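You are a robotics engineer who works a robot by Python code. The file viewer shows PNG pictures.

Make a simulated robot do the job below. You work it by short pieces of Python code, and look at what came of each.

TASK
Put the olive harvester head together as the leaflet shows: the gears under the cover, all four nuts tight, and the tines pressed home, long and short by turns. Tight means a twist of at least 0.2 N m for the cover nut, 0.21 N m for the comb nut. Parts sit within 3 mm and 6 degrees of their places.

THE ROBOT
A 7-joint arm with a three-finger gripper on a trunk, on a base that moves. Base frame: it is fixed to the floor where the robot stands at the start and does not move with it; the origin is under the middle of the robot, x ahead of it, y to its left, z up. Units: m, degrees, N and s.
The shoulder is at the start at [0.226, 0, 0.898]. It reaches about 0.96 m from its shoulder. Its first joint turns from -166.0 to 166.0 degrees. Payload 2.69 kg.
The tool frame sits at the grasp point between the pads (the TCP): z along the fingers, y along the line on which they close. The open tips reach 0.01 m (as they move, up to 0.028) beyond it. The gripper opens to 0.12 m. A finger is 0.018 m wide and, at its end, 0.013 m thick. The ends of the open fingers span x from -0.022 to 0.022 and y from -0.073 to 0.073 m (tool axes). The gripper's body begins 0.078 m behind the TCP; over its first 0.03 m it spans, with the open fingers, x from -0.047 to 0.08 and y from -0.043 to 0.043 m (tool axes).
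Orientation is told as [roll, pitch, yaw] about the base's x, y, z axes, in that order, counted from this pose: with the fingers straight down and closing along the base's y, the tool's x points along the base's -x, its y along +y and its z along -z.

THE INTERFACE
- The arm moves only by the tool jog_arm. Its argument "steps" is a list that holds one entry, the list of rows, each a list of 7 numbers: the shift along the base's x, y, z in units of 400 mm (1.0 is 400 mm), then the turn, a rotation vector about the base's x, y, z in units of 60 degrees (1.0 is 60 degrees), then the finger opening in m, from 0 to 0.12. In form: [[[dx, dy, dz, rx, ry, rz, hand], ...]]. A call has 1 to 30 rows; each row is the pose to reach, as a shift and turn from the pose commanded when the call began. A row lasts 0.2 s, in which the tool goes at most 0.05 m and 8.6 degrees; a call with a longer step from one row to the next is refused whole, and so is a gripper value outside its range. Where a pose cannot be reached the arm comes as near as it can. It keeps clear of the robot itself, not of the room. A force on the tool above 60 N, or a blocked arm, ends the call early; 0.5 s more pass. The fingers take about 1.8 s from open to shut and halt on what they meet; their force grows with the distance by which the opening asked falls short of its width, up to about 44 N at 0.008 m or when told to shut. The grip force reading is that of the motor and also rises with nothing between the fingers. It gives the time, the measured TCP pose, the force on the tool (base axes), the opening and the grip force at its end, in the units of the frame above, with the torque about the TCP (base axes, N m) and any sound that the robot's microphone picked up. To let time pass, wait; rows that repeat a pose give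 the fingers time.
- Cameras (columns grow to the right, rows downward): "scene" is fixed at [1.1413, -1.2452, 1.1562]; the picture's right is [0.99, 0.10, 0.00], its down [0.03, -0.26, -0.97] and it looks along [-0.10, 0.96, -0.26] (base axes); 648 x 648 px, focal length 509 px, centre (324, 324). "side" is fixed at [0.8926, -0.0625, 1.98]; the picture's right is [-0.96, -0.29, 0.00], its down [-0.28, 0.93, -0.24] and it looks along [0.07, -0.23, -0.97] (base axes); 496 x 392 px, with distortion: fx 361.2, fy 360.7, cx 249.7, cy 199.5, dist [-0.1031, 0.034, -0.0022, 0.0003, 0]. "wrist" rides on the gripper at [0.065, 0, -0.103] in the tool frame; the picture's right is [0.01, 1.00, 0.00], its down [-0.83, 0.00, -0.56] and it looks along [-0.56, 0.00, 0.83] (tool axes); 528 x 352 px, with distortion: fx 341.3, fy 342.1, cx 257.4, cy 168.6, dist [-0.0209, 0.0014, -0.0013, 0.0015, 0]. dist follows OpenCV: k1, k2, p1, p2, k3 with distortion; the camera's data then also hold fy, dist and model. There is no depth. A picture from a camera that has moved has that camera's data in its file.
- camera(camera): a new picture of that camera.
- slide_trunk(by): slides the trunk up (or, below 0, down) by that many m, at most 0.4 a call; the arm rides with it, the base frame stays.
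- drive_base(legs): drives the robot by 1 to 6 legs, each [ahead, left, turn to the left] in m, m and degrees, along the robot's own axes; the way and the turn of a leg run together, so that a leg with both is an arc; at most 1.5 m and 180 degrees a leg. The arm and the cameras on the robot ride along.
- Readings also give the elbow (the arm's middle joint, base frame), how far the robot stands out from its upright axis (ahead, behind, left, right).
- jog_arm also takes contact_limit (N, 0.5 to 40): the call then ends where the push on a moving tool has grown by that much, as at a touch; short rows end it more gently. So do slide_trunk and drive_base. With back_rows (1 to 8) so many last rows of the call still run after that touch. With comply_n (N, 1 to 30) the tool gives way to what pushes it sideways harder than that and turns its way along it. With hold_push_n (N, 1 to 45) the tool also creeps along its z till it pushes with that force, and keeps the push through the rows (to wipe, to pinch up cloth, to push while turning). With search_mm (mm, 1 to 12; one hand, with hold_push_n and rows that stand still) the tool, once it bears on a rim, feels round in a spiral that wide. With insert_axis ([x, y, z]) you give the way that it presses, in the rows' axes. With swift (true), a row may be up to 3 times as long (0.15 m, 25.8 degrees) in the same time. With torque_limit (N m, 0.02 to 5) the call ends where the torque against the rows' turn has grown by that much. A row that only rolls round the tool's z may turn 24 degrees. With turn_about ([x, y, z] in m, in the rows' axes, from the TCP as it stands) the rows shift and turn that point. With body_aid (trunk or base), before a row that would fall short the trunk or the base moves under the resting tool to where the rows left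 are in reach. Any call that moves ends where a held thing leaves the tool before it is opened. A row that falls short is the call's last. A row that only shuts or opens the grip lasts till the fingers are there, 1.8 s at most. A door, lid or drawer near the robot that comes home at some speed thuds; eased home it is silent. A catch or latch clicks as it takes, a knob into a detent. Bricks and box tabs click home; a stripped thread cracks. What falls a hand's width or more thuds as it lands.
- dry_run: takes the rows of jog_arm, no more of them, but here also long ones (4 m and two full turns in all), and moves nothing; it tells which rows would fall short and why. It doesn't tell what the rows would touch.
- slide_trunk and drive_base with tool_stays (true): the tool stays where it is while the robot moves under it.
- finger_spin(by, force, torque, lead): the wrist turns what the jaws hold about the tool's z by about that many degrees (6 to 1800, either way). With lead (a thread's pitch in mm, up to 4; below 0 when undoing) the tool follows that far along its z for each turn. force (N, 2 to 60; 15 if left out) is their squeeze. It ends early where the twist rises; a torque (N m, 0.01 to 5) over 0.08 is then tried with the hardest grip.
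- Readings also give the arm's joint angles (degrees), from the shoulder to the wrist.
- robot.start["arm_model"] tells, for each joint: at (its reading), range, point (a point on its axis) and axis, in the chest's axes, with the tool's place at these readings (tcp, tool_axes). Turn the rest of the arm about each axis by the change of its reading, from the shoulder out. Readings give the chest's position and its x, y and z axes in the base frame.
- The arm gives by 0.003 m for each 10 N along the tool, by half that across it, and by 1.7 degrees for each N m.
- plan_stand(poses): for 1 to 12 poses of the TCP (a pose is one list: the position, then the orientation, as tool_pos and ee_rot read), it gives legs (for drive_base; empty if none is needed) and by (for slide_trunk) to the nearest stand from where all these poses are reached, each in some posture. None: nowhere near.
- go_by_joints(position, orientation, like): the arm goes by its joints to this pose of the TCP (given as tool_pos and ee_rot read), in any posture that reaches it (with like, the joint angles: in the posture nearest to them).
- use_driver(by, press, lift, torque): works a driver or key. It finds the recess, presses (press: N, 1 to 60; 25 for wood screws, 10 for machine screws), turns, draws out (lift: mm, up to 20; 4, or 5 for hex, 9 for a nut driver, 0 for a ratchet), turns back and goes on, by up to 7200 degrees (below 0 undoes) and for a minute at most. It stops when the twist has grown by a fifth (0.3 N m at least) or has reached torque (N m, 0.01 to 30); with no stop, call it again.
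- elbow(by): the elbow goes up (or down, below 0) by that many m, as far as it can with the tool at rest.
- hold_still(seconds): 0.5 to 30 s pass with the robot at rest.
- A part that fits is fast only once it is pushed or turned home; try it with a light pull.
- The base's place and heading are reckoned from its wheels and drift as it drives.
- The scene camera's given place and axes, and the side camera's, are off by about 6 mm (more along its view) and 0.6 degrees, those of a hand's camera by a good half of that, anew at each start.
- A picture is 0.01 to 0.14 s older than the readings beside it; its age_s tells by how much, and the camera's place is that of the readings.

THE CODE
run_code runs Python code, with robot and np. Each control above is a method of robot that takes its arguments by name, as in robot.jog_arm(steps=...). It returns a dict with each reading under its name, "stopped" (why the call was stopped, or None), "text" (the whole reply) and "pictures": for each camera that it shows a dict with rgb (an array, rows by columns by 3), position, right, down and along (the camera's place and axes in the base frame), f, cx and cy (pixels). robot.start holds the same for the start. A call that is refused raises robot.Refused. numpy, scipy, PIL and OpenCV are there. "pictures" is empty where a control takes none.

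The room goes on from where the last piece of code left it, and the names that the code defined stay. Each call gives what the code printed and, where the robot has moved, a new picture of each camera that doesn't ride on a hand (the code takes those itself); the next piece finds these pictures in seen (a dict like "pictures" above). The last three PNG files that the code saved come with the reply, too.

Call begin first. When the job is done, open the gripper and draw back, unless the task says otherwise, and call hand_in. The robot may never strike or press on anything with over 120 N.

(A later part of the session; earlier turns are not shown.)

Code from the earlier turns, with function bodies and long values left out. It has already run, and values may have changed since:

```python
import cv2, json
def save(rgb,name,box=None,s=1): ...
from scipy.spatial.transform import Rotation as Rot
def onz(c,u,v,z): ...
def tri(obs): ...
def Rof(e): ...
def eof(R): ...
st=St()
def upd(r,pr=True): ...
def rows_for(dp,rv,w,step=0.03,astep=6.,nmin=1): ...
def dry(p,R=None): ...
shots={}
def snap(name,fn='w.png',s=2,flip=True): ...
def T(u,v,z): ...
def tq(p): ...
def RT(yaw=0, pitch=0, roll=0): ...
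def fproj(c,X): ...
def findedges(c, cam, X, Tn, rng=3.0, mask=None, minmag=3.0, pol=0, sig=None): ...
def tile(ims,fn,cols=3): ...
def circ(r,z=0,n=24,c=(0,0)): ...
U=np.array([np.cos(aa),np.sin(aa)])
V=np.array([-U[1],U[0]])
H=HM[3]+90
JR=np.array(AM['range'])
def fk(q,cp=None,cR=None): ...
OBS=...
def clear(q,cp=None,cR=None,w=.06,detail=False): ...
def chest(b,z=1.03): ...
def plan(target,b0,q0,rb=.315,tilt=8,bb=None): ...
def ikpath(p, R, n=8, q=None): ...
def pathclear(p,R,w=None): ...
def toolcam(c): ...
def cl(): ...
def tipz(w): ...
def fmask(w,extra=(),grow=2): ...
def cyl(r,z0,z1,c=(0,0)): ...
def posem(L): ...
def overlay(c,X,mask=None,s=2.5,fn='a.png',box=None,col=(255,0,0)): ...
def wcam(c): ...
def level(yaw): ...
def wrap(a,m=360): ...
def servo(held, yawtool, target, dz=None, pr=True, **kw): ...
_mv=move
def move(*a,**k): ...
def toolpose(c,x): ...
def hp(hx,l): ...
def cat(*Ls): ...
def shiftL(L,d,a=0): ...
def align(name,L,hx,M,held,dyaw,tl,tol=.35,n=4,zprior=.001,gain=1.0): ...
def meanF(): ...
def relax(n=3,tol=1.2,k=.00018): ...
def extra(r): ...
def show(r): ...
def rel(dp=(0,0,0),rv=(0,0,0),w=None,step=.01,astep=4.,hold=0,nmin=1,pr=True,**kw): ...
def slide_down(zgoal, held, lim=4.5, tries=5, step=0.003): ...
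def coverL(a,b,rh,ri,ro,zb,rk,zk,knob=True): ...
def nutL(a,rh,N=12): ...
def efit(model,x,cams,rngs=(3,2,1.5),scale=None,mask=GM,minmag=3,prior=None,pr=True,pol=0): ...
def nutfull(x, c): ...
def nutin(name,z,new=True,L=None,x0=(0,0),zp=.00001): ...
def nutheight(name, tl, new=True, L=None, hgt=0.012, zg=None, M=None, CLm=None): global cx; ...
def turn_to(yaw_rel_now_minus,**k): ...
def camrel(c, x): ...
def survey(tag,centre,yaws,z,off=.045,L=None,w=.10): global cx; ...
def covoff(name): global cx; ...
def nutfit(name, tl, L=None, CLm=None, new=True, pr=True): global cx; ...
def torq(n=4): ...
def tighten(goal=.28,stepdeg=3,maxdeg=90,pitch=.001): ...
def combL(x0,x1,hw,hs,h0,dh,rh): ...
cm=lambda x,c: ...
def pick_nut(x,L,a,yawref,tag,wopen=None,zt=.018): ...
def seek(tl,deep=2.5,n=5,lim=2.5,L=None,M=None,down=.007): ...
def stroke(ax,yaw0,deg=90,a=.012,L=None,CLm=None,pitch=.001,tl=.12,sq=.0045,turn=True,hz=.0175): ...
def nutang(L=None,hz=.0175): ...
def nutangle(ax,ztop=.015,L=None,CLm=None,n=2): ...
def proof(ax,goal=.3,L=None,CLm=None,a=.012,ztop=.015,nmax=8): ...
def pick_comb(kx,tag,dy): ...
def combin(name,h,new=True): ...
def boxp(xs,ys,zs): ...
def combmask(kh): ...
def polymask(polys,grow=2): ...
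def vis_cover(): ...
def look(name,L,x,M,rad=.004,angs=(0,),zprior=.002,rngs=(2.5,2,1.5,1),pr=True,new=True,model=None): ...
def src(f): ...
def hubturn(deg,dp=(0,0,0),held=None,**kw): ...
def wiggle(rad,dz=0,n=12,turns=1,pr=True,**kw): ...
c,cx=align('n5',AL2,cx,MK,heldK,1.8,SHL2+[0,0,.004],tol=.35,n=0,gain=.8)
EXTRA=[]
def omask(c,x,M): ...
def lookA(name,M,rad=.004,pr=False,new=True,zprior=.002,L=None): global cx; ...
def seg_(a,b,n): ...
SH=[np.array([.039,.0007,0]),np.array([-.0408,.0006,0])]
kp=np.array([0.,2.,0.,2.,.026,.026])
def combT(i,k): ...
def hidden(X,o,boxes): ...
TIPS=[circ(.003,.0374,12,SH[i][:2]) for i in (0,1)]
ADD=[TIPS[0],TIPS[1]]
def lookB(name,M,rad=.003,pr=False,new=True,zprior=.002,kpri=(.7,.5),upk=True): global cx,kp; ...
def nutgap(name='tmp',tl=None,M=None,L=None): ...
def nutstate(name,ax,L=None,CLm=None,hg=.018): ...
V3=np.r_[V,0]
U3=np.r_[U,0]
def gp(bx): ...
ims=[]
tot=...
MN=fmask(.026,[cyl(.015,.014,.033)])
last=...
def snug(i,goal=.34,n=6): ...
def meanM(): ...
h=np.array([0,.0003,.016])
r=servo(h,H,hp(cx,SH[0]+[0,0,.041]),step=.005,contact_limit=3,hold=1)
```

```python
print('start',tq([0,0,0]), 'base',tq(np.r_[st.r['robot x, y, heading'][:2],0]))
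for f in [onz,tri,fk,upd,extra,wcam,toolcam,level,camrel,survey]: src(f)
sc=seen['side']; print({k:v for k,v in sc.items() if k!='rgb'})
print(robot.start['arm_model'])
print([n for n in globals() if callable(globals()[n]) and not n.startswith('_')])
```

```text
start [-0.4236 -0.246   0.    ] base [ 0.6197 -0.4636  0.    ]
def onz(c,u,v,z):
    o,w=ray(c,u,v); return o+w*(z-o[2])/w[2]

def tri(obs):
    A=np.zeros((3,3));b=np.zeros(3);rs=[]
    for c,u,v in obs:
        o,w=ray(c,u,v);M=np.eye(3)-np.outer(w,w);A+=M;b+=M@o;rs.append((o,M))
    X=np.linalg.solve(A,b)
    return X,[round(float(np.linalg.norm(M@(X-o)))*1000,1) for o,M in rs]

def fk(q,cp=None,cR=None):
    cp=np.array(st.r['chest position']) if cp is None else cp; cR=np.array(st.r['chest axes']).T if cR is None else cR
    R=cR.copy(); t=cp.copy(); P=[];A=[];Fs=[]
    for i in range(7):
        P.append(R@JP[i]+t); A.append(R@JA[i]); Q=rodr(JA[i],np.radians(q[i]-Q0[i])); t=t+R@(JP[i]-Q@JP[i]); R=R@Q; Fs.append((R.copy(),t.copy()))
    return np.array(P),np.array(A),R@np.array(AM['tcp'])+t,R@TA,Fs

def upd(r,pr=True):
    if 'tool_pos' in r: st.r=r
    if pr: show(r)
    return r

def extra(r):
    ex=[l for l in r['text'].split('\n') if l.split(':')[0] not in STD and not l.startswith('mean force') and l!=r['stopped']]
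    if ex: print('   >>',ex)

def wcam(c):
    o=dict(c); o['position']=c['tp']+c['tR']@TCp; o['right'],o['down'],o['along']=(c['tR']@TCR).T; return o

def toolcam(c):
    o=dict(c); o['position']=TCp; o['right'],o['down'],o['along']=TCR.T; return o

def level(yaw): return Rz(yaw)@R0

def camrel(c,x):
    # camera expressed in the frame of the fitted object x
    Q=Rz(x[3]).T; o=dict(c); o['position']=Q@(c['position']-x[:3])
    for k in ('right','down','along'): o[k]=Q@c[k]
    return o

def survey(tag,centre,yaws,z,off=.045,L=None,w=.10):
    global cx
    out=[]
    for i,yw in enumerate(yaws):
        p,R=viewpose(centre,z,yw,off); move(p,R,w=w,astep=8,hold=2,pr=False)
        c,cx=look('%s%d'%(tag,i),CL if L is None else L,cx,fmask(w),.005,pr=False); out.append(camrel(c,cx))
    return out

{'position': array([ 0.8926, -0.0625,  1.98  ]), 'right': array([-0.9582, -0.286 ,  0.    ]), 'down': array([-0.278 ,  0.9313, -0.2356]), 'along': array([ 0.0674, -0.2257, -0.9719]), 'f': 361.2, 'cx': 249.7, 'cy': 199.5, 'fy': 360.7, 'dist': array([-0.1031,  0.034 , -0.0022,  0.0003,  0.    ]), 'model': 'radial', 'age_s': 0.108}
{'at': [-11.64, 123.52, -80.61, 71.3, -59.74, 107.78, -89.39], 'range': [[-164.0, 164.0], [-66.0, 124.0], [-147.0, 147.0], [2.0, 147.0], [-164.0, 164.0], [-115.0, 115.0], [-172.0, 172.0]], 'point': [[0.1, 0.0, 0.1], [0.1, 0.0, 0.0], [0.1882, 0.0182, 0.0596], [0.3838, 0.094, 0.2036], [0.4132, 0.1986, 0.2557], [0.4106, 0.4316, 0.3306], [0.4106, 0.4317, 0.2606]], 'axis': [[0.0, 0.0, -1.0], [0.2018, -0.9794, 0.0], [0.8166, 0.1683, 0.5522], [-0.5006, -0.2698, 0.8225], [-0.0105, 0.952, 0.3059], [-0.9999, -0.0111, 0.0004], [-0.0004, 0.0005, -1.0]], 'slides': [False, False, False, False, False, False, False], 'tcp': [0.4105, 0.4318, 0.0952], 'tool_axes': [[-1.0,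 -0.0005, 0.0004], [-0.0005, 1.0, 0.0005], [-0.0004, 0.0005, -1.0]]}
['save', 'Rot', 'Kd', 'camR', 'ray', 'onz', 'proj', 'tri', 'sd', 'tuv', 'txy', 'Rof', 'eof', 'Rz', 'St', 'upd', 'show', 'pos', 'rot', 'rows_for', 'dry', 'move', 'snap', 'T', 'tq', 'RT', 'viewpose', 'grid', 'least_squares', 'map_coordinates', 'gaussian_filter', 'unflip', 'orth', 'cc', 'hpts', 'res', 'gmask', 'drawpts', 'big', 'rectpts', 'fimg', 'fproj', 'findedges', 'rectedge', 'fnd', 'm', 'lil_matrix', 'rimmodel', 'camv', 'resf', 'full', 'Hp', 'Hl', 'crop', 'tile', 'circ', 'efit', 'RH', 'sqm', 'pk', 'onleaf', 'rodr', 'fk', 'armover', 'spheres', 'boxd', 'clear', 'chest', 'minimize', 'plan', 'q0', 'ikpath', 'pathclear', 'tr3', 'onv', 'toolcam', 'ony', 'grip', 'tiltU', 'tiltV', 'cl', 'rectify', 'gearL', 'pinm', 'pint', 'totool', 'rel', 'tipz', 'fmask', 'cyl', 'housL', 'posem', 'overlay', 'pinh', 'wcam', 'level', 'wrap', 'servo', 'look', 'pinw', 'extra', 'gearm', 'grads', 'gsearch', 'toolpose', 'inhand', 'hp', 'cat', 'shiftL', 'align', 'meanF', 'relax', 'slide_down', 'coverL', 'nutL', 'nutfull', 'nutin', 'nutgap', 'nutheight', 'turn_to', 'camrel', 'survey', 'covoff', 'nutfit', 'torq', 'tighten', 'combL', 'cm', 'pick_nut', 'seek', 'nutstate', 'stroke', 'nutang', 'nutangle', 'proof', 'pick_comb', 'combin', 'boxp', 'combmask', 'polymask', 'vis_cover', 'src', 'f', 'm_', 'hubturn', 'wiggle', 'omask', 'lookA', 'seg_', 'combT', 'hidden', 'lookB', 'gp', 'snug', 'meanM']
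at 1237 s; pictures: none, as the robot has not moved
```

```python
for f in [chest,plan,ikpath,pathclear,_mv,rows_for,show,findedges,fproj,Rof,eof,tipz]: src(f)
print(tq(onz(sc,490,330,0)),tq(onz(sc,495,390,0)),tq(onz(sc,495,200,0)))
s2=seen['scene']; print(tq(onz(s2,210,495,0.02)),tq(onz(s2,85,400,0.02)))
```

```text
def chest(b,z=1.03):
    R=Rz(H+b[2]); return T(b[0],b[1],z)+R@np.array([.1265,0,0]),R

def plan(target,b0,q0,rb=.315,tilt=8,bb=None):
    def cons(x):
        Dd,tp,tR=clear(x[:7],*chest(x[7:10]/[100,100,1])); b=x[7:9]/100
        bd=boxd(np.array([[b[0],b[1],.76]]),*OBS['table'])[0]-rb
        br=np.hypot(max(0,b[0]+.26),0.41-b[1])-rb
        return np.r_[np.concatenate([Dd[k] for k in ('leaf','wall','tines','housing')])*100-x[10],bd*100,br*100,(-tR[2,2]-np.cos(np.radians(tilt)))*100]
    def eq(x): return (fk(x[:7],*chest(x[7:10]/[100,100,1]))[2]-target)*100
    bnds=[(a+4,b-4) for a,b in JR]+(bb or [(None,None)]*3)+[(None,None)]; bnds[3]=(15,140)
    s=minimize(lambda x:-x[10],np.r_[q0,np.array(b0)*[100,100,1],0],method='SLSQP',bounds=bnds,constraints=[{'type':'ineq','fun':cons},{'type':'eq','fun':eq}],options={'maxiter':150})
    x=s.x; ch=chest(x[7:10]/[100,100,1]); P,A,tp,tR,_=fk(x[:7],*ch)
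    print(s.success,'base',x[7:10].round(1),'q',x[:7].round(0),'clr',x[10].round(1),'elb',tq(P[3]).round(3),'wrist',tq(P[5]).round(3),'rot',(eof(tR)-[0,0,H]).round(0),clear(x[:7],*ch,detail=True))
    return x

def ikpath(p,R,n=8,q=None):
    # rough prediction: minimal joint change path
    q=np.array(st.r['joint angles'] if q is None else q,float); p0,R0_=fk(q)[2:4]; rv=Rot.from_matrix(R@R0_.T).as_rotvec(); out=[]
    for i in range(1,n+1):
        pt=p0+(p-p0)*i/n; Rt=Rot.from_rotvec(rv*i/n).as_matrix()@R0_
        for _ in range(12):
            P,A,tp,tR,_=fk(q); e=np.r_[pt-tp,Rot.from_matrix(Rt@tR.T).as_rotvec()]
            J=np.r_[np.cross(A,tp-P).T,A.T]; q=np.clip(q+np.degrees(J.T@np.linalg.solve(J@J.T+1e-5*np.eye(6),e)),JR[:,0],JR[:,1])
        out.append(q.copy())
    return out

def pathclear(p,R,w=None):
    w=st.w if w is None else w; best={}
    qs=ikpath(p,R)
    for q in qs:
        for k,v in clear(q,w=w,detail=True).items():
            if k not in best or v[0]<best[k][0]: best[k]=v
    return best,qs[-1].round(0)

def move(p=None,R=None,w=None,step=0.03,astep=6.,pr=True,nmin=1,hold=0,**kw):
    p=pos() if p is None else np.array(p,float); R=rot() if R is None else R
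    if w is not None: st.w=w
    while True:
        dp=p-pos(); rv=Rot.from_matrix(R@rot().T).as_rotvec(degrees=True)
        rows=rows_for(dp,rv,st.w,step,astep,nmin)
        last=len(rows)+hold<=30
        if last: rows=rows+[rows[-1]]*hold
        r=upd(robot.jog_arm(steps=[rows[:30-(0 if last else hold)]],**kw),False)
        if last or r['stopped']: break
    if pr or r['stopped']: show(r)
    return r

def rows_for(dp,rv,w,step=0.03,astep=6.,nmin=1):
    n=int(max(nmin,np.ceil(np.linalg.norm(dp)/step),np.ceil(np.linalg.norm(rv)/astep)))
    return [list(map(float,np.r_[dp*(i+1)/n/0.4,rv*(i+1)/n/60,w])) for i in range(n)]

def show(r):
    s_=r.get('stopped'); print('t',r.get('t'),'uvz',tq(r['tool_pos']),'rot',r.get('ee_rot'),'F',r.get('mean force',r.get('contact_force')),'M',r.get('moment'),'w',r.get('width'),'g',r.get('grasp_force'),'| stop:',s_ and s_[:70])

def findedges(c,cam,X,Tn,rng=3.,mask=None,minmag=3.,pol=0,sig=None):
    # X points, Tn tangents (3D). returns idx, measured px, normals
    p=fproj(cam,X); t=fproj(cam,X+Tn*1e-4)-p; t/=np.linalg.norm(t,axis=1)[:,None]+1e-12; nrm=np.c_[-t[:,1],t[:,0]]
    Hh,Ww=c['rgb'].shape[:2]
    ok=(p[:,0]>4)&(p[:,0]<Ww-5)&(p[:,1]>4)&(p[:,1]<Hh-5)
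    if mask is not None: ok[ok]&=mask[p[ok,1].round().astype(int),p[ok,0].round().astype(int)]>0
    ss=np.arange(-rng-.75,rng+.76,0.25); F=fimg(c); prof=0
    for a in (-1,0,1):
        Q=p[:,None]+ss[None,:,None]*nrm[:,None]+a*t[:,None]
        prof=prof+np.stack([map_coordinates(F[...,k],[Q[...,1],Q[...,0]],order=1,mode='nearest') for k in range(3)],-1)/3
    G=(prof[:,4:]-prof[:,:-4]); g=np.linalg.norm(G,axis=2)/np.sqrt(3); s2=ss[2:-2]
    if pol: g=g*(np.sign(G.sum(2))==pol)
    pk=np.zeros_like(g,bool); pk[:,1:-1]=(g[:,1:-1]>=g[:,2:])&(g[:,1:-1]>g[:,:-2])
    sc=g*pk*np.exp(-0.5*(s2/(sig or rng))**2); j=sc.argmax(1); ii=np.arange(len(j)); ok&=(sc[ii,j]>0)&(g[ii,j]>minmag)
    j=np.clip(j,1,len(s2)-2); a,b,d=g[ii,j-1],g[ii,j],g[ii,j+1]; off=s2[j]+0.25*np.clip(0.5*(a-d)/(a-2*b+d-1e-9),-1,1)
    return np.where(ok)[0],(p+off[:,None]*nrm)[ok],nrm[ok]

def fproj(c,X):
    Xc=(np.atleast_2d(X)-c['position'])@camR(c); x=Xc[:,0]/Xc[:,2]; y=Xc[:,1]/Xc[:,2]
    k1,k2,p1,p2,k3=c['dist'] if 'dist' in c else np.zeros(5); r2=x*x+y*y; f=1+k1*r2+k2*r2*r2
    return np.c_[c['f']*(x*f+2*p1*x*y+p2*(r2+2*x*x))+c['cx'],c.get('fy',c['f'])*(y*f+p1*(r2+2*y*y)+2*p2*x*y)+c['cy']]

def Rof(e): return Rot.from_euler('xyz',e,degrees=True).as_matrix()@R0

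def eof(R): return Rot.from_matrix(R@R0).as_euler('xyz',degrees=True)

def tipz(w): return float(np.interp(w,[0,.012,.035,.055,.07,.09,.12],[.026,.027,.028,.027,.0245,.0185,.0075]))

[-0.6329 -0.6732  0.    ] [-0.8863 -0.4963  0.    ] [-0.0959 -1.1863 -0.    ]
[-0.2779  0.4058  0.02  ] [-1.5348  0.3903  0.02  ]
at 1237 s; pictures: none, as the robot has not moved
```

```python
def RS(yaw=0,phi=25): return RT(180+yaw,-(90-phi))
print(np.round([[*(RS()[:2,i]@np.c_[U,V]),RS()[2,i]] for i in range(3)],2))
def iksol(p,R,q,ch,n=60):
    q=np.array(q,float); mid=JR.mean(1); half=(JR[:,1]-JR[:,0])/2
    for _ in range(n):
        P,A,tp,tR,_=fk(q,*ch); e=np.r_[p-tp,Rot.from_matrix(R@tR.T).as_rotvec()]; e*=min(1,.2/(np.linalg.norm(e)+1e-9))
        J=np.r_[np.cross(A,tp-P).T,A.T]; q=np.clip(q+np.degrees(J.T@np.linalg.solve(J@J.T+1e-4*np.eye(6),e)),JR[:,0],JR[:,1])
    return q,np.linalg.norm(e)
for b in ((.42,-.78,0),(.36,-.80,0),(.30,-.76,0)):
  for phi in (25,):
    ch=chest(b,1.03); q=np.array(st.r['joint angles']); print('base',b,phi)
    for pp,R in ((T(b[0],-.12,1.01),RT(-90)),(T(b[0],-.10,1.01),RT(-180)),(T(b[0],-.03,1.01),RT(-180,-35)),(T(b[0],.0,1.01),RS(0,phi)),(T(.25,-.02,.88),RS(0,phi)),(T(.25,.04,.87),RS(0,phi)),(T(.04,.04,.87),RS(0,phi)),(T(.04,.1,.87),RS(0,phi)),(T(.33,.15,1.0),RS(0,phi)),(T(.44,.15,1.0),RS(0,phi)),(T(.61,.15,1.0),RS(0,phi)),(T(.72,.15,1.0),RS(0,phi))):
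        q,e=iksol(pp,R,q,ch); P=fk(q,*ch)[0]; print('  ',tq(pp).round(2),q.round(0),round(e,4),'elb',tq(P[3]).round(2),'wr',tq(P[5]).round(2))
```

```text
[[ 0.    0.42  0.91]
 [ 1.   -0.    0.  ]
 [ 0.    0.91 -0.42]]
base (0.42, -0.78, 0) 25
   [ 0.42 -0.12  1.01] [ 61. 120. -78. 107. -58.  92. -40.] 0.0 elb [ 0.67 -0.38  1.21] wr [ 0.42 -0.12  1.25]
   [ 0.42 -0.1   1.01] [ 59. 124. -83. 103. -55.  88.  46.] 0.0 elb [ 0.66 -0.37  1.24] wr [ 0.42 -0.1   1.25]
   [ 0.42 -0.03  1.01] [ 68. 124. -80. 119. -86.  62.  61.] 0.0 elb [ 0.68 -0.41  1.24] wr [ 0.42 -0.17  1.2 ]
   [0.42 0.   1.01] [  71.  120.  -88.  133. -138.   55.   96.] 0.0 elb [ 0.7  -0.42  1.21] wr [ 0.42 -0.21  1.11]
   [ 0.25 -0.02  0.88] [  32.  109. -109.  130. -152.   83.  116.] 0.0 elb [ 0.58 -0.24  1.14] wr [ 0.25 -0.23  0.98]
   [0.25 0.04 0.87] [  31.  107. -111.  120. -154.   75.  112.] 0.0 elb [ 0.57 -0.24  1.13] wr [ 0.25 -0.17  0.97]
   [0.04 0.04 0.87] [  -1.  101. -109.   94. -146.   83.  109.] 0.0 elb [ 0.38 -0.2   1.08] wr [ 0.04 -0.17  0.97]
   [0.04 0.1  0.87] [  -2.   99. -110.   83. -146.   75.  104.] 0.0 elb [ 0.38 -0.2   1.08] wr [ 0.04 -0.11  0.97]
   [0.33 0.15 1.  ] [  40.  116. -101.  103. -136.   54.   91.] 0.0 elb [ 0.61 -0.28  1.18] wr [ 0.33 -0.06  1.1 ]
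   [0.44 0.15 1.  ] [  54.  116. -101.  105. -136.   43.   87.] 0.0 elb [ 0.66 -0.33  1.18] wr [ 0.44 -0.06  1.1 ]
   [0.61 0.15 1.  ] [  67.  119. -107.   97. -128.   20.   74.] 0.0 elb [ 0.7  -0.4   1.19] wr [ 0.61 -0.06  1.1 ]
   [0.72 0.15 1.  ] [  64.  124. -128.   85. -122.   -3.   77.] 0.0725 elb [ 0.69 -0.39  1.21] wr [ 0.72 -0.06  1.07]
base (0.36, -0.8, 0) 25
   [ 0.36 -0.12  1.01] [ 59. 119. -79. 103. -59.  93. -42.] 0.0 elb [ 0.61 -0.38  1.21] wr [ 0.36 -0.12  1.25]
   [ 0.36 -0.1   1.01] [ 57. 124. -85.  99. -56.  89.  44.] 0.0 elb [ 0.59 -0.38  1.23] wr [ 0.36 -0.1   1.25]
   [ 0.36 -0.03  1.01] [ 66. 124. -83. 116. -86.  61.  60.] 0.0 elb [ 0.62 -0.42  1.24] wr [ 0.36 -0.17  1.2 ]
   [ 0.36 -0.    1.01] [  68.  120.  -90.  130. -138.   54.   96.] 0.0 elb [ 0.64 -0.42  1.21] wr [ 0.36 -0.21  1.11]
   [ 0.25 -0.02  0.88] [  43.  109. -108.  131. -156.   75.  112.] 0.0 elb [ 0.57 -0.3   1.13] wr [ 0.25 -0.23  0.98]
   [0.25 0.04 0.87] [  40.  107. -110.  120. -157.   68.  109.] 0.0 elb [ 0.56 -0.29  1.12] wr [ 0.25 -0.17  0.97]
   [0.04 0.04 0.87] [   9.  101. -108.  100. -149.   81.  107.] 0.0 elb [ 0.38 -0.22  1.09] wr [ 0.04 -0.17  0.97]
   [0.04 0.1  0.87] [   7.   99. -109.   89. -149.   72.  102.] 0.0 elb [ 0.37 -0.21  1.08] wr [ 0.04 -0.11  0.97]
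   [0.33 0.15 1.  ] [  46.  115. -101.  100. -136.   47.   87.] 0.0 elb [ 0.57 -0.32  1.18] wr [ 0.33 -0.06  1.1 ]
   [0.44 0.15 1.  ] [  58.  115. -102.   99. -133.   35.   80.] 0.0 elb [ 0.62 -0.37  1.18] wr [ 0.44 -0.06  1.1 ]
   [0.61 0.15 1.  ] [  64.  123. -118.   87. -113.    8.   63.] 0.0 elb [ 0.63 -0.41  1.21] wr [ 0.61 -0.06  1.1 ]
   [0.72 0.15 1.  ] [  57.  124. -141.   71. -132.  -15.   92.] 0.0352 elb [ 0.61 -0.38  1.21] wr [ 0.72 -0.06  1.08]
base (0.3, -0.76, 0) 25
   [ 0.3  -0.12  1.01] [ 64. 120. -76. 111. -57.  91. -39.] 0.0 elb [ 0.56 -0.37  1.22] wr [ 0.3  -0.12  1.25]
   [ 0.3  -0.1   1.01] [ 62. 124. -80. 107. -55.  88.  47.] 0.0 elb [ 0.55 -0.37  1.24] wr [ 0.3  -0.1   1.25]
   [ 0.3  -0.03  1.01] [ 71. 124. -78. 123. -86.  62.  63.] 0.0 elb [ 0.57 -0.41  1.24] wr [ 0.3  -0.17  1.2 ]
   [ 0.3  -0.    1.01] [  73.  120.  -86.  137. -138.   56.   97.] 0.0 elb [ 0.59 -0.41  1.21] wr [ 0.3  -0.21  1.11]
   [ 0.25 -0.02  0.88] [  56.  109. -108.  141. -161.   73.  111.] 0.0 elb [ 0.56 -0.31  1.14] wr [ 0.25 -0.23  0.98]
   [0.25 0.04 0.87] [  52.  108. -110.  130. -161.   66.  109.] 0.0 elb [ 0.55 -0.29  1.13] wr [ 0.25 -0.17  0.97]
   [0.04 0.04 0.87] [  19.  101. -107.  115. -152.   85.  110.] 0.0 elb [ 0.38 -0.19  1.09] wr [ 0.04 -0.17  0.97]
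   [0.04 0.1  0.87] [  18.  100. -107.  104. -152.   77.  105.] 0.0 elb [ 0.38 -0.18  1.08] wr [ 0.04 -0.11  0.97]
   [0.33 0.15 1.  ] [  58.  117.  -99.  109. -137.   43.   87.] 0.0 elb [ 0.56 -0.33  1.19] wr [ 0.33 -0.06  1.1 ]
   [0.44 0.15 1.  ] [  68.  117. -101.  105. -134.   29.   79.] 0.0 elb [ 0.59 -0.38  1.19] wr [ 0.44 -0.06  1.1 ]
   [0.61 0.15 1.  ] [  68.  124. -125.   88. -124.   -3.   77.] 0.0691 elb [ 0.58 -0.39  1.21] wr [ 0.61 -0.06  1.07]
   [0.72 0.15 1.  ] [  63.  124. -141.   69. -134.  -21.   91.] 0.0183 elb [ 0.57 -0.37  1.21] wr [ 0.72 -0.06  1.09]
at 1237 s; pictures: none, as the robot has not moved
```

```python
for b in ((.54,-.74,0),(.58,-.72,0)):
  for phi in (25,):
    ch=chest(b,1.03); q=np.array(st.r['joint angles']); print('base',b,phi)
    for pp,R in ((T(b[0],-.10,1.01),RT(-90)),(T(b[0],-.06,1.01),RT(-180)),(T(b[0],.0,1.01),RT(-180,-35)),(T(b[0],.05,1.02),RS(0,phi)),(T(.25,-.02,.88),RS(0,phi)),(T(.25,.04,.87),RS(0,phi)),(T(.04,.04,.87),RS(0,phi)),(T(.04,.1,.87),RS(0,phi)),(T(.33,.15,1.0),RS(0,phi)),(T(.44,.15,1.0),RS(0,phi)),(T(.61,.15,1.0),RS(0,phi)),(T(.72,.15,1.0),RS(0,phi)),(T(.72,.08,1.03),RS(0,phi))):
        q,e=iksol(pp,R,q,ch); P=fk(q,*ch)[0]; print('  ',tq(pp).round(2),q.round(0),round(e,4),'elb',tq(P[3]).round(2),'wr',tq(P[5]).round(2),{k:v for k,v in clear(q,*ch,w=.02,detail=True).items() if v[0]<.04 and v[1]!='grip'})
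```

```text
base (0.54, -0.74, 0) 25
   [ 0.54 -0.1   1.01] [ 64. 120. -76. 111. -57.  91. -39.] 0.0 elb [ 0.8  -0.35  1.22] wr [ 0.54 -0.1   1.25] {}
   [ 0.54 -0.06  1.01] [ 59. 124. -83. 103. -55.  88.  46.] 0.0 elb [ 0.78 -0.33  1.24] wr [ 0.54 -0.06  1.25] {}
   [0.54 0.   1.01] [ 70. 124. -79. 121. -86.  62.  62.] 0.0 elb [ 0.8  -0.38  1.24] wr [ 0.54 -0.14  1.2 ] {}
   [0.54 0.05 1.02] [  70.  120.  -87.  131. -136.   54.   94.] 0.0 elb [ 0.82 -0.37  1.21] wr [ 0.54 -0.16  1.12] {}
   [ 0.25 -0.02  0.88] [  11.  108. -109.  123. -144.   94.  121.] 0.0 elb [ 0.57 -0.17  1.13] wr [ 0.25 -0.23  0.98] {}
   [0.25 0.04 0.87] [  12.  107. -112.  114. -146.   85.  117.] 0.0 elb [ 0.58 -0.17  1.12] wr [ 0.25 -0.17  0.97] {}
   [0.04 0.04 0.87] [ -20.   99. -111.   77. -141.   85.  108.] 0.0 elb [ 0.39 -0.19  1.07] wr [ 0.04 -0.17  0.97] {}
   [0.04 0.1  0.87] [ -21.   97. -112.   66. -141.   77.  102.] 0.0 elb [ 0.38 -0.19  1.06] wr [ 0.04 -0.11  0.97] {}
   [0.33 0.15 1.  ] [  26.  117. -102.  103. -135.   66.   98.] 0.0 elb [ 0.65 -0.21  1.19] wr [ 0.33 -0.06  1.1 ] {}
   [0.44 0.15 1.  ] [  43.  119. -100.  111. -137.   57.   97.] 0.0 elb [ 0.73 -0.26  1.2 ] wr [ 0.44 -0.06  1.1 ] {}
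   [0.61 0.15 1.  ] [  65.  120. -100.  112. -138.   38.   89.] 0.0 elb [ 0.81 -0.35  1.2 ] wr [ 0.61 -0.06  1.1 ] {}
   [0.72 0.15 1.  ] [  73.  121. -104.  106. -135.   23.   82.] 0.0 elb [ 0.83 -0.39  1.21] wr [ 0.72 -0.06  1.1 ] {}
   [0.72 0.08 1.03] [  87.  124.  -95.  118. -131.   24.   80.] 0.0 elb [ 0.84 -0.46  1.23] wr [ 0.72 -0.13  1.13] {}
base (0.58, -0.72, 0) 25
   [ 0.58 -0.1   1.01] [ 67. 121. -74. 115. -56.  91. -38.] 0.0 elb [ 0.85 -0.34  1.22] wr [ 0.58 -0.1   1.25] {}
   [ 0.58 -0.06  1.01] [ 62. 124. -80. 107. -55.  88.  47.] 0.0 elb [ 0.83 -0.33  1.24] wr [ 0.58 -0.06  1.25] {}
   [0.58 0.   1.01] [ 73. 124. -76. 124. -86.  62.  63.] 0.0 elb [ 0.85 -0.37  1.24] wr [ 0.58 -0.14  1.2 ] {}
   [0.58 0.05 1.02] [  72.  121.  -85.  135. -136.   55.   95.] 0.0 elb [ 0.86 -0.37  1.22] wr [ 0.58 -0.16  1.12] {}
   [ 0.25 -0.02  0.88] [   3.  109. -110.  120. -140.   96.  123.] 0.0 elb [ 0.57 -0.15  1.14] wr [ 0.25 -0.23  0.98] {}
   [0.25 0.04 0.87] [   4.  108. -113.  111. -143.   88.  119.] 0.0 elb [ 0.57 -0.14  1.13] wr [ 0.25 -0.17  0.97] {}
   [0.04 0.04 0.87] [ -27.   99. -113.   70. -139.   85.  107.] 0.0 elb [ 0.39 -0.19  1.07] wr [ 0.04 -0.17  0.97] {}
   [0.04 0.1  0.87] [ -28.   97. -113.   58. -139.   77.  102.] 0.0 elb [ 0.38 -0.19  1.06] wr [ 0.04 -0.11  0.97] {}
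   [0.33 0.15 1.  ] [  20.  119. -104.  103. -133.   69.  101.] 0.0 elb [ 0.66 -0.18  1.2 ] wr [ 0.33 -0.06  1.1 ] {}
   [0.44 0.15 1.  ] [  38.  122. -101.  113. -136.   61.  101.] 0.0 elb [ 0.74 -0.23  1.21] wr [ 0.44 -0.06  1.1 ] {}
   [0.61 0.15 1.  ] [  62.  122. -100.  117. -140.   43.   96.] 0.0 elb [ 0.84 -0.32  1.22] wr [ 0.61 -0.06  1.1 ] {}
   [0.72 0.15 1.  ] [  74.  122. -102.  113. -140.   28.   89.] 0.0 elb [ 0.87 -0.37  1.22] wr [ 0.72 -0.06  1.1 ] {}
   [0.72 0.08 1.03] [  87.  124.  -91.  124. -134.   30.   85.] 0.0 elb [ 0.88 -0.44  1.23] wr [ 0.72 -0.13  1.13] {}
at 1237 s; pictures: none, as the robot has not moved
```

```python
rel([0,0,.015],pr=False)
r=upd(robot.drive_base(legs=[[-.277,.06,0]])); print(r['robot x, y, heading'],tq(np.r_[r['robot x, y, heading'][:2],0])); cl()
move(T(.52,-.08,1.01),RT(-90),step=.02,astep=8,pr=False)
move(T(.52,-.06,1.01),RT(-180),step=.02,astep=8); cl()
print(dry(T(.52,.0,1.03),RS(0,25)))
move(T(.52,.0,1.03),RS(0,25),step=.02,astep=5,hold=2); cl()
snap('s0','a.png',2,flip=False)
```

```text
t 1240.2 uvz [ 0.5061 -0.1076  1.0254] rot [0.1, 0.1, 46.2] F [-0.7, 0.0, 0.0] M [0.02, 0.02, 0.02] w 0.034 g 0.1 | stop: None
[0.4255, -1.0097, 49.6] [ 0.5525 -0.7437  0.    ]
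  q [52.6, 108.4, -67.5, 110.4, -64.1, 103.3, -111.8] elb [ 0.8048 -0.2852  1.161 ] tcp [ 0.5061 -0.1076  1.0254] {}
t 1245.9 uvz [ 0.5168 -0.0598  1.0105] rot [0.1, 0.2, -130.0] F [0.2, -0.7, -0.4] M [0.01, 0.02, -0.01] w 0.034 g 0.0 | stop: None
  q [52.1, 113.9, -76.9, 103.1, -63.8, 96.2, 54.8] elb [ 0.7915 -0.2898  1.1897] tcp [ 0.5168 -0.0598  1.0105] {}
every row is in reach
t 1249.0 uvz [0.5222 0.0003 1.0289] rot [-0.2, 65.0, -130.4] F [0.27, 0.52, -0.08] M [0.03, 0.03, 0.01] w 0.034 g 0.0 | stop: None
  q [65.5, 102.5, -76.6, 138.9, -136.3, 75.8, 84.3] elb [ 0.8609 -0.3417  1.1237] tcp [0.5222 0.0003 1.0289] {}
at 1249 s; pictures: scene, side, a.png
```

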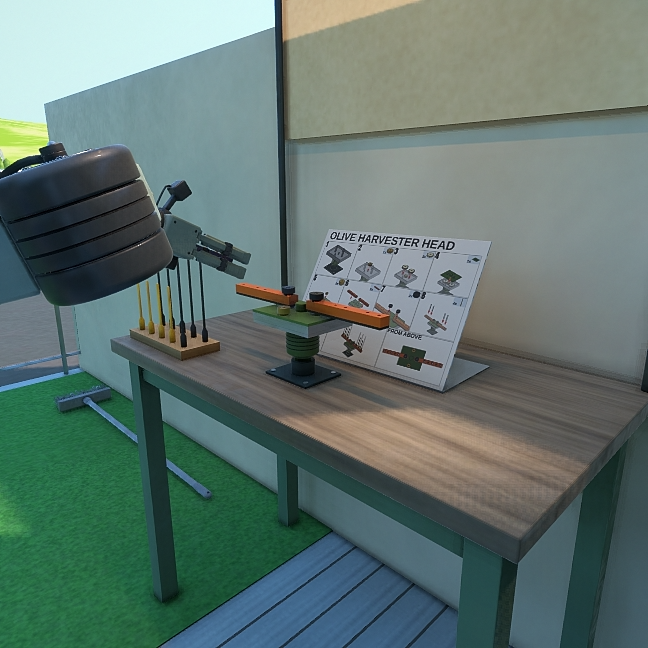

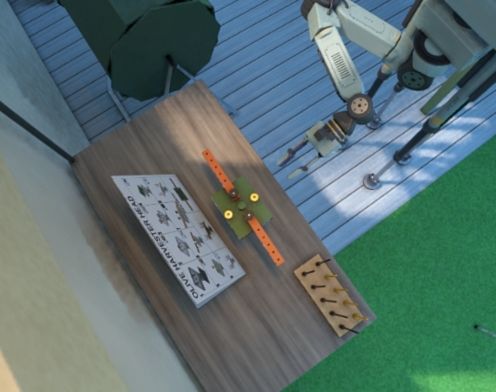

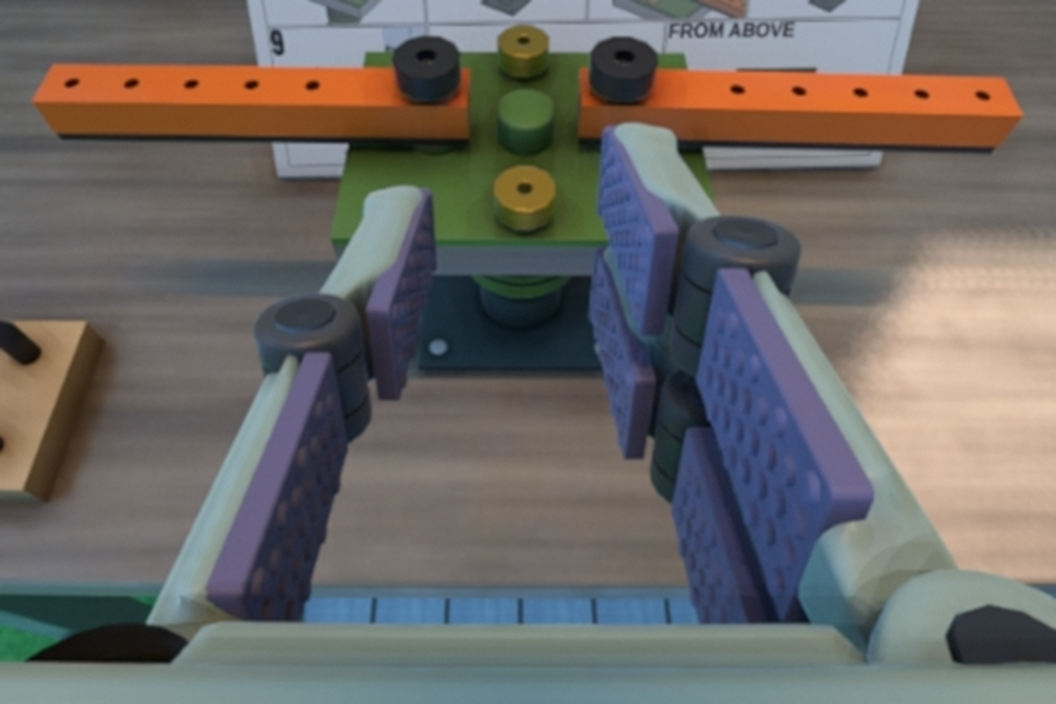

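```python
move(T(.52,.05,1.03),None,w=.10,step=.02,hold=2,pr=False)
c=lookB('s1',fmask(.10),rad=.012,pr=True,zprior=.004); c=lookB('s1',fmask(.10),new=False,pr=True,zprior=.004); print(tq(cx),kp)
overlay(c,st.X,None,2,'a.png')
move(T(.40,-.04,1.0),None,step=.025,pr=False); cl()
print(dry(T(.15,-.09,.93)))
move(T(.22,-.09,.93),None,step=.02,hold=2); cl(); snap('s2','b.png',2,flip=False)
move(T(.10,-.09,.93),None,step=.02,hold=2); cl(); snap('s3','c.png',2,flip=False)
```

```text
fit [  0.9946  -0.2959   0.9128 -40.54    -1.2518  -0.0992  -1.0837  -0.1579] n 450 med 0.22
fit [  0.9946  -0.2959   0.9128 -40.5341  -1.2699  -0.108   -1.0821  -0.1697] n 450 med 0.22
[0.5276 0.1688 0.9128] [-1.27   -0.108  -1.0821 -0.1697  0.026   0.026 ]
  q [41.1, 104.5, -83.5, 140.1, -139.8, 95.0, 100.2] elb [ 0.759  -0.2316  1.1281] tcp [ 0.3999 -0.0393  0.9972] {}
every row is in reach
t 1254.8 uvz [ 0.2198 -0.0891  0.9347] rot [-0.2, 65.1, -130.6] F [-0.27, 0.5, -0.51] M [-0.03, 0.02, 0.02] w 0.1 g 0.0 | stop: None
  q [3.0, 106.3, -99.3, 124.1, -137.7, 107.1, 118.3] elb [ 0.5389 -0.1661  1.1314] tcp [ 0.2198 -0.0891  0.9347] {}
t 1256.5 uvz [ 0.1014 -0.0919  0.9275] rot [-0.2, 64.8, -130.4] F [0.23, 0.5, -0.04] M [0.0, -0.01, 0.0] w 0.1 g 0.2 | stop: None
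  q [-15.7, 105.5, -104.0, 103.2, -135.3, 104.3, 116.6] elb [ 0.4289 -0.1897  1.123 ] tcp [ 0.1014 -0.0919  0.9275] {}
at 1256 s; pictures: scene, side, a.png, b.png, c.png
```

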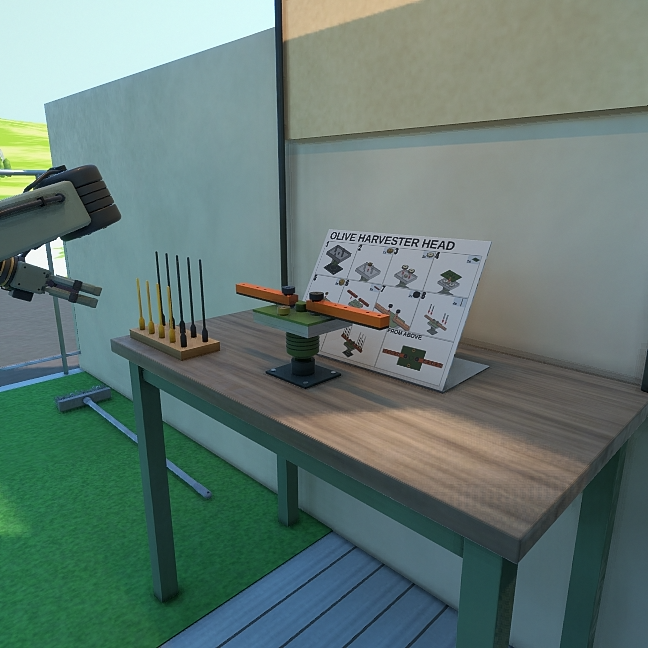

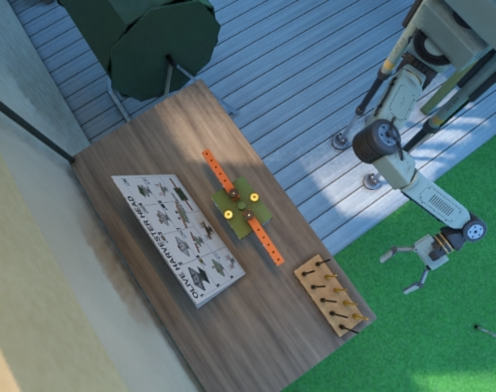

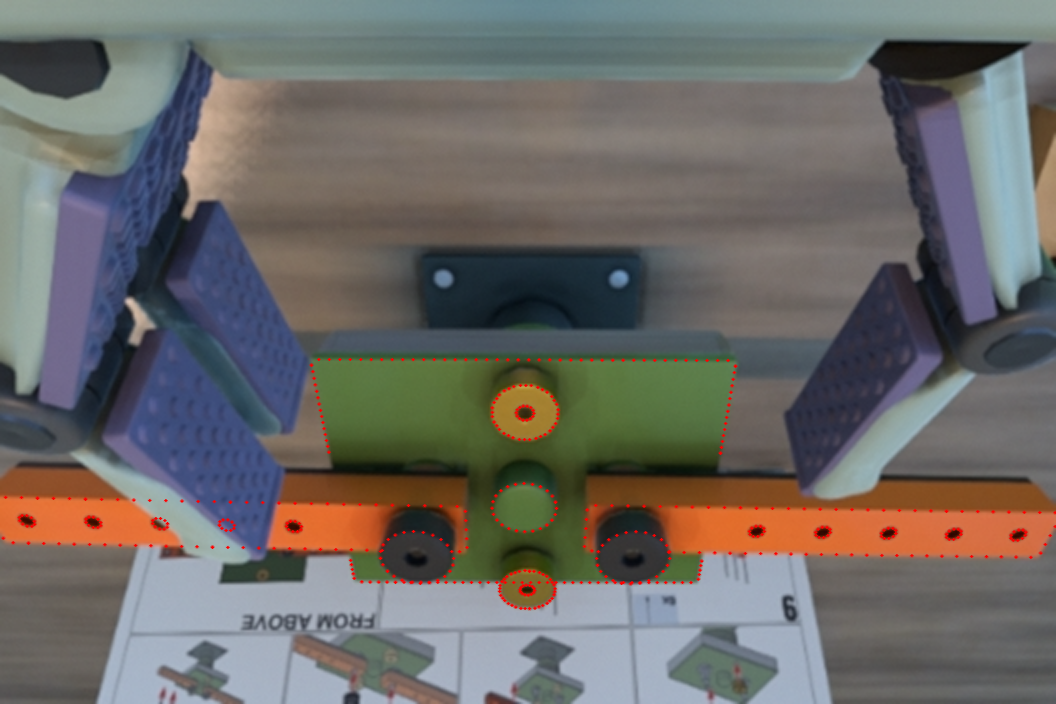

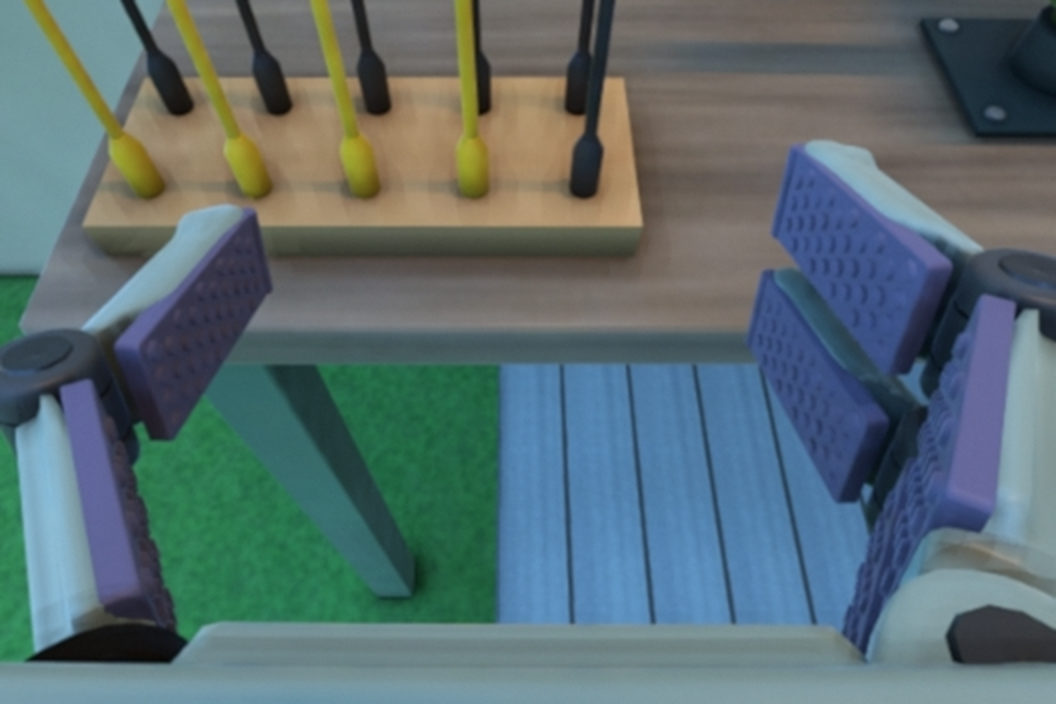

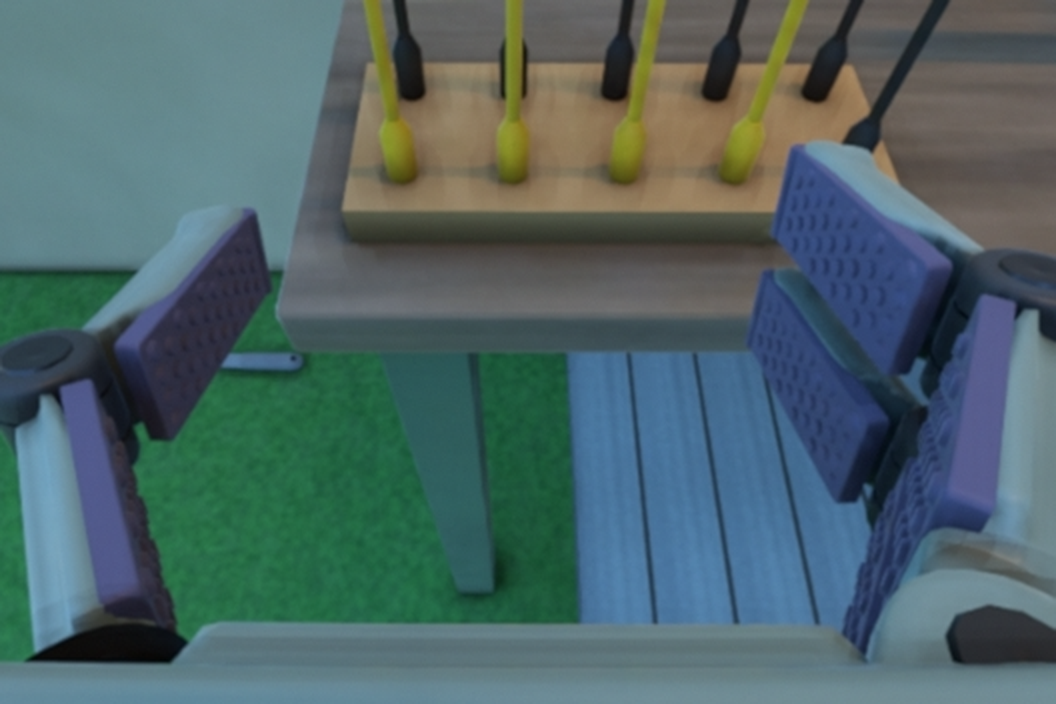

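```python
c2,c3=wcam(shots['s2']),wcam(shots['s3'])
def h2(u,v): return ((u+.5)/2-.5,(v+.5)/2-.5)
for nm,a,b in (('FL',(83,227),(343,211)),('BL',(146,77),(367,63)),('BR',(625,77),(853,65)),('j4',(470,137),(752,120)),('j3',(352,137),(634,119)),('j2',(233,137),(514,119)),('j1',(117,135),(392,119)),('b4',(473,197),(735,184)),('b1',(150,197),(402,183))):
    X,e=tri([(c2,*h2(*a)),(c3,*h2(*b))]); print(nm,tq(X),e)
def crop2(cam,X,hw,hh,s=4,over=None,gain=True):
    p=fproj(cam,np.array(X))[0]; x0,y0=int(round(p[0]))-hw,int(round(p[1]))-hh
    im=np.pad(cam['rgb'],((600,600),(600,600),(0,0)),mode='edge')[y0+600:y0+600+2*hh,x0+600:x0+600+2*hw].astype(np.float32)
    if gain: lo,hi=np.percentile(im,0.3),np.percentile(im,99.7); im=np.clip((im-lo)/(hi-lo+1e-6),0,1)*255
    im=np.ascontiguousarray(np.clip(cv2.resize(im,None,fx=s,fy=s,interpolation=cv2.INTER_CUBIC),0,255).astype(np.uint8))
    if over is not None:
        for q in fproj(cam,over):
            x=(q[0]-x0+.5)*s-.5; y=(q[1]-y0+.5)*s-.5
            if abs(x)<5000 and abs(y)<5000: cv2.circle(im,(int(x*8),int(y*8)),9,(255,0,0),-1,cv2.LINE_AA,3)
    return im
sc=seen['scene']; save(cv2.resize(sc['rgb'][235:375,110:240],None,fx=7,fy=7,interpolation=cv2.INTER_CUBIC),'a.png')
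```

```text
FL [0.0258 0.0407 0.8003] [0.8, 0.8]
BL [0.0241 0.1458 0.7976] [1.5, 1.5]
BR [0.2794 0.1438 0.7977] [1.2, 1.2]
j4 [0.2014 0.0635 0.8307] [0.7, 0.7]
j3 [0.1514 0.0625 0.832 ] [0.6, 0.6]
j2 [0.1013 0.0613 0.8333] [0.8, 0.8]
j1 [0.05   0.0642 0.8316] [1.3, 1.3]
b4 [0.2014 0.0566 0.8007] [1.2, 1.2]
b1 [0.0498 0.0604 0.7976] [1.3, 1.3]
at 1256 s; pictures: a.png
```

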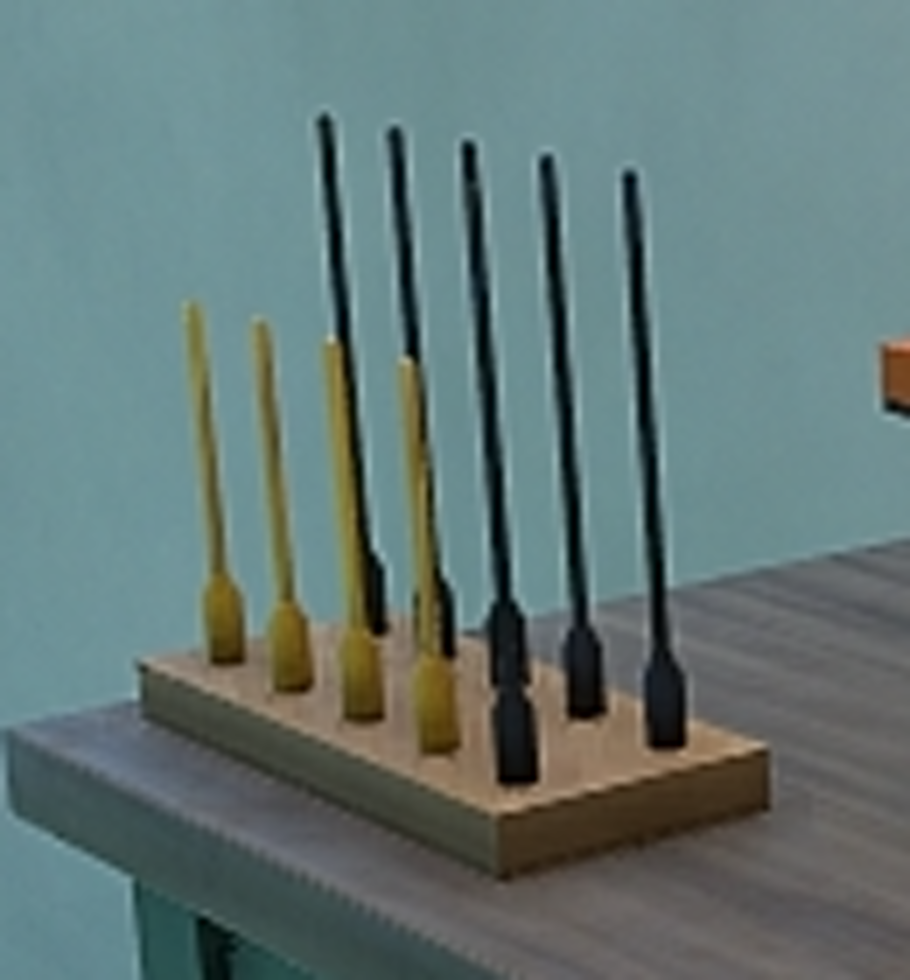

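```python
PHI=15; Rs=RS(0,PHI); G0=np.array([0,.0003,.016]); HG=.062
OBS['tines']=([0.04,0.055,0.78],[0.26,0.127,1.0])
def gpose(X,R=None): R=Rs if R is None else R; return X+[0,0,HG]-R@G0
tz=.800
for pp in (T(.05,.063,tz),T(.25,.063,tz),T(.05,.119,tz),T(.25,.119,tz)): print(dry(gpose(pp)-V3*.05,Rs))
X4=T(.2014,.063,tz)
move(gpose(X4)-V3*.075-U3*.05,Rs,w=.10,step=.015,astep=3,hold=2); cl(); snap('s4','a.png',2,flip=False)
move(gpose(X4)-V3*.075,Rs,step=.015,hold=2); cl(); snap('s5','b.png',2,flip=False)
```

```text
every row is in reach
every row is in reach
every row is in reach
every row is in reach
t 1258.4 uvz [ 0.1478 -0.0256  0.8668] rot [-0.3, 75.3, -130.6] F [-0.11, 0.53, 0.2] M [0.01, 0.03, -0.02] w 0.1 g 0.1 | stop: None
  q [-12.5, 104.3, -119.6, 104.2, -148.2, 98.9, 126.3] elb [ 0.4473 -0.1768  1.1113] tcp [ 0.1478 -0.0256  0.8668] {}
t 1259.9 uvz [ 0.2046 -0.0288  0.868 ] rot [0.5, 75.1, -129.7] F [0.13, -0.21, 0.13] M [-0.01, 0.02, 0.01] w 0.1 g 0.1 | stop: None
  q [-5.3, 108.0, -120.4, 114.3, -148.7, 99.3, 129.4] elb [ 0.4938 -0.1724  1.1282] tcp [ 0.2046 -0.0288  0.868 ] {}
at 1260 s; pictures: scene, side, a.png, b.png
```

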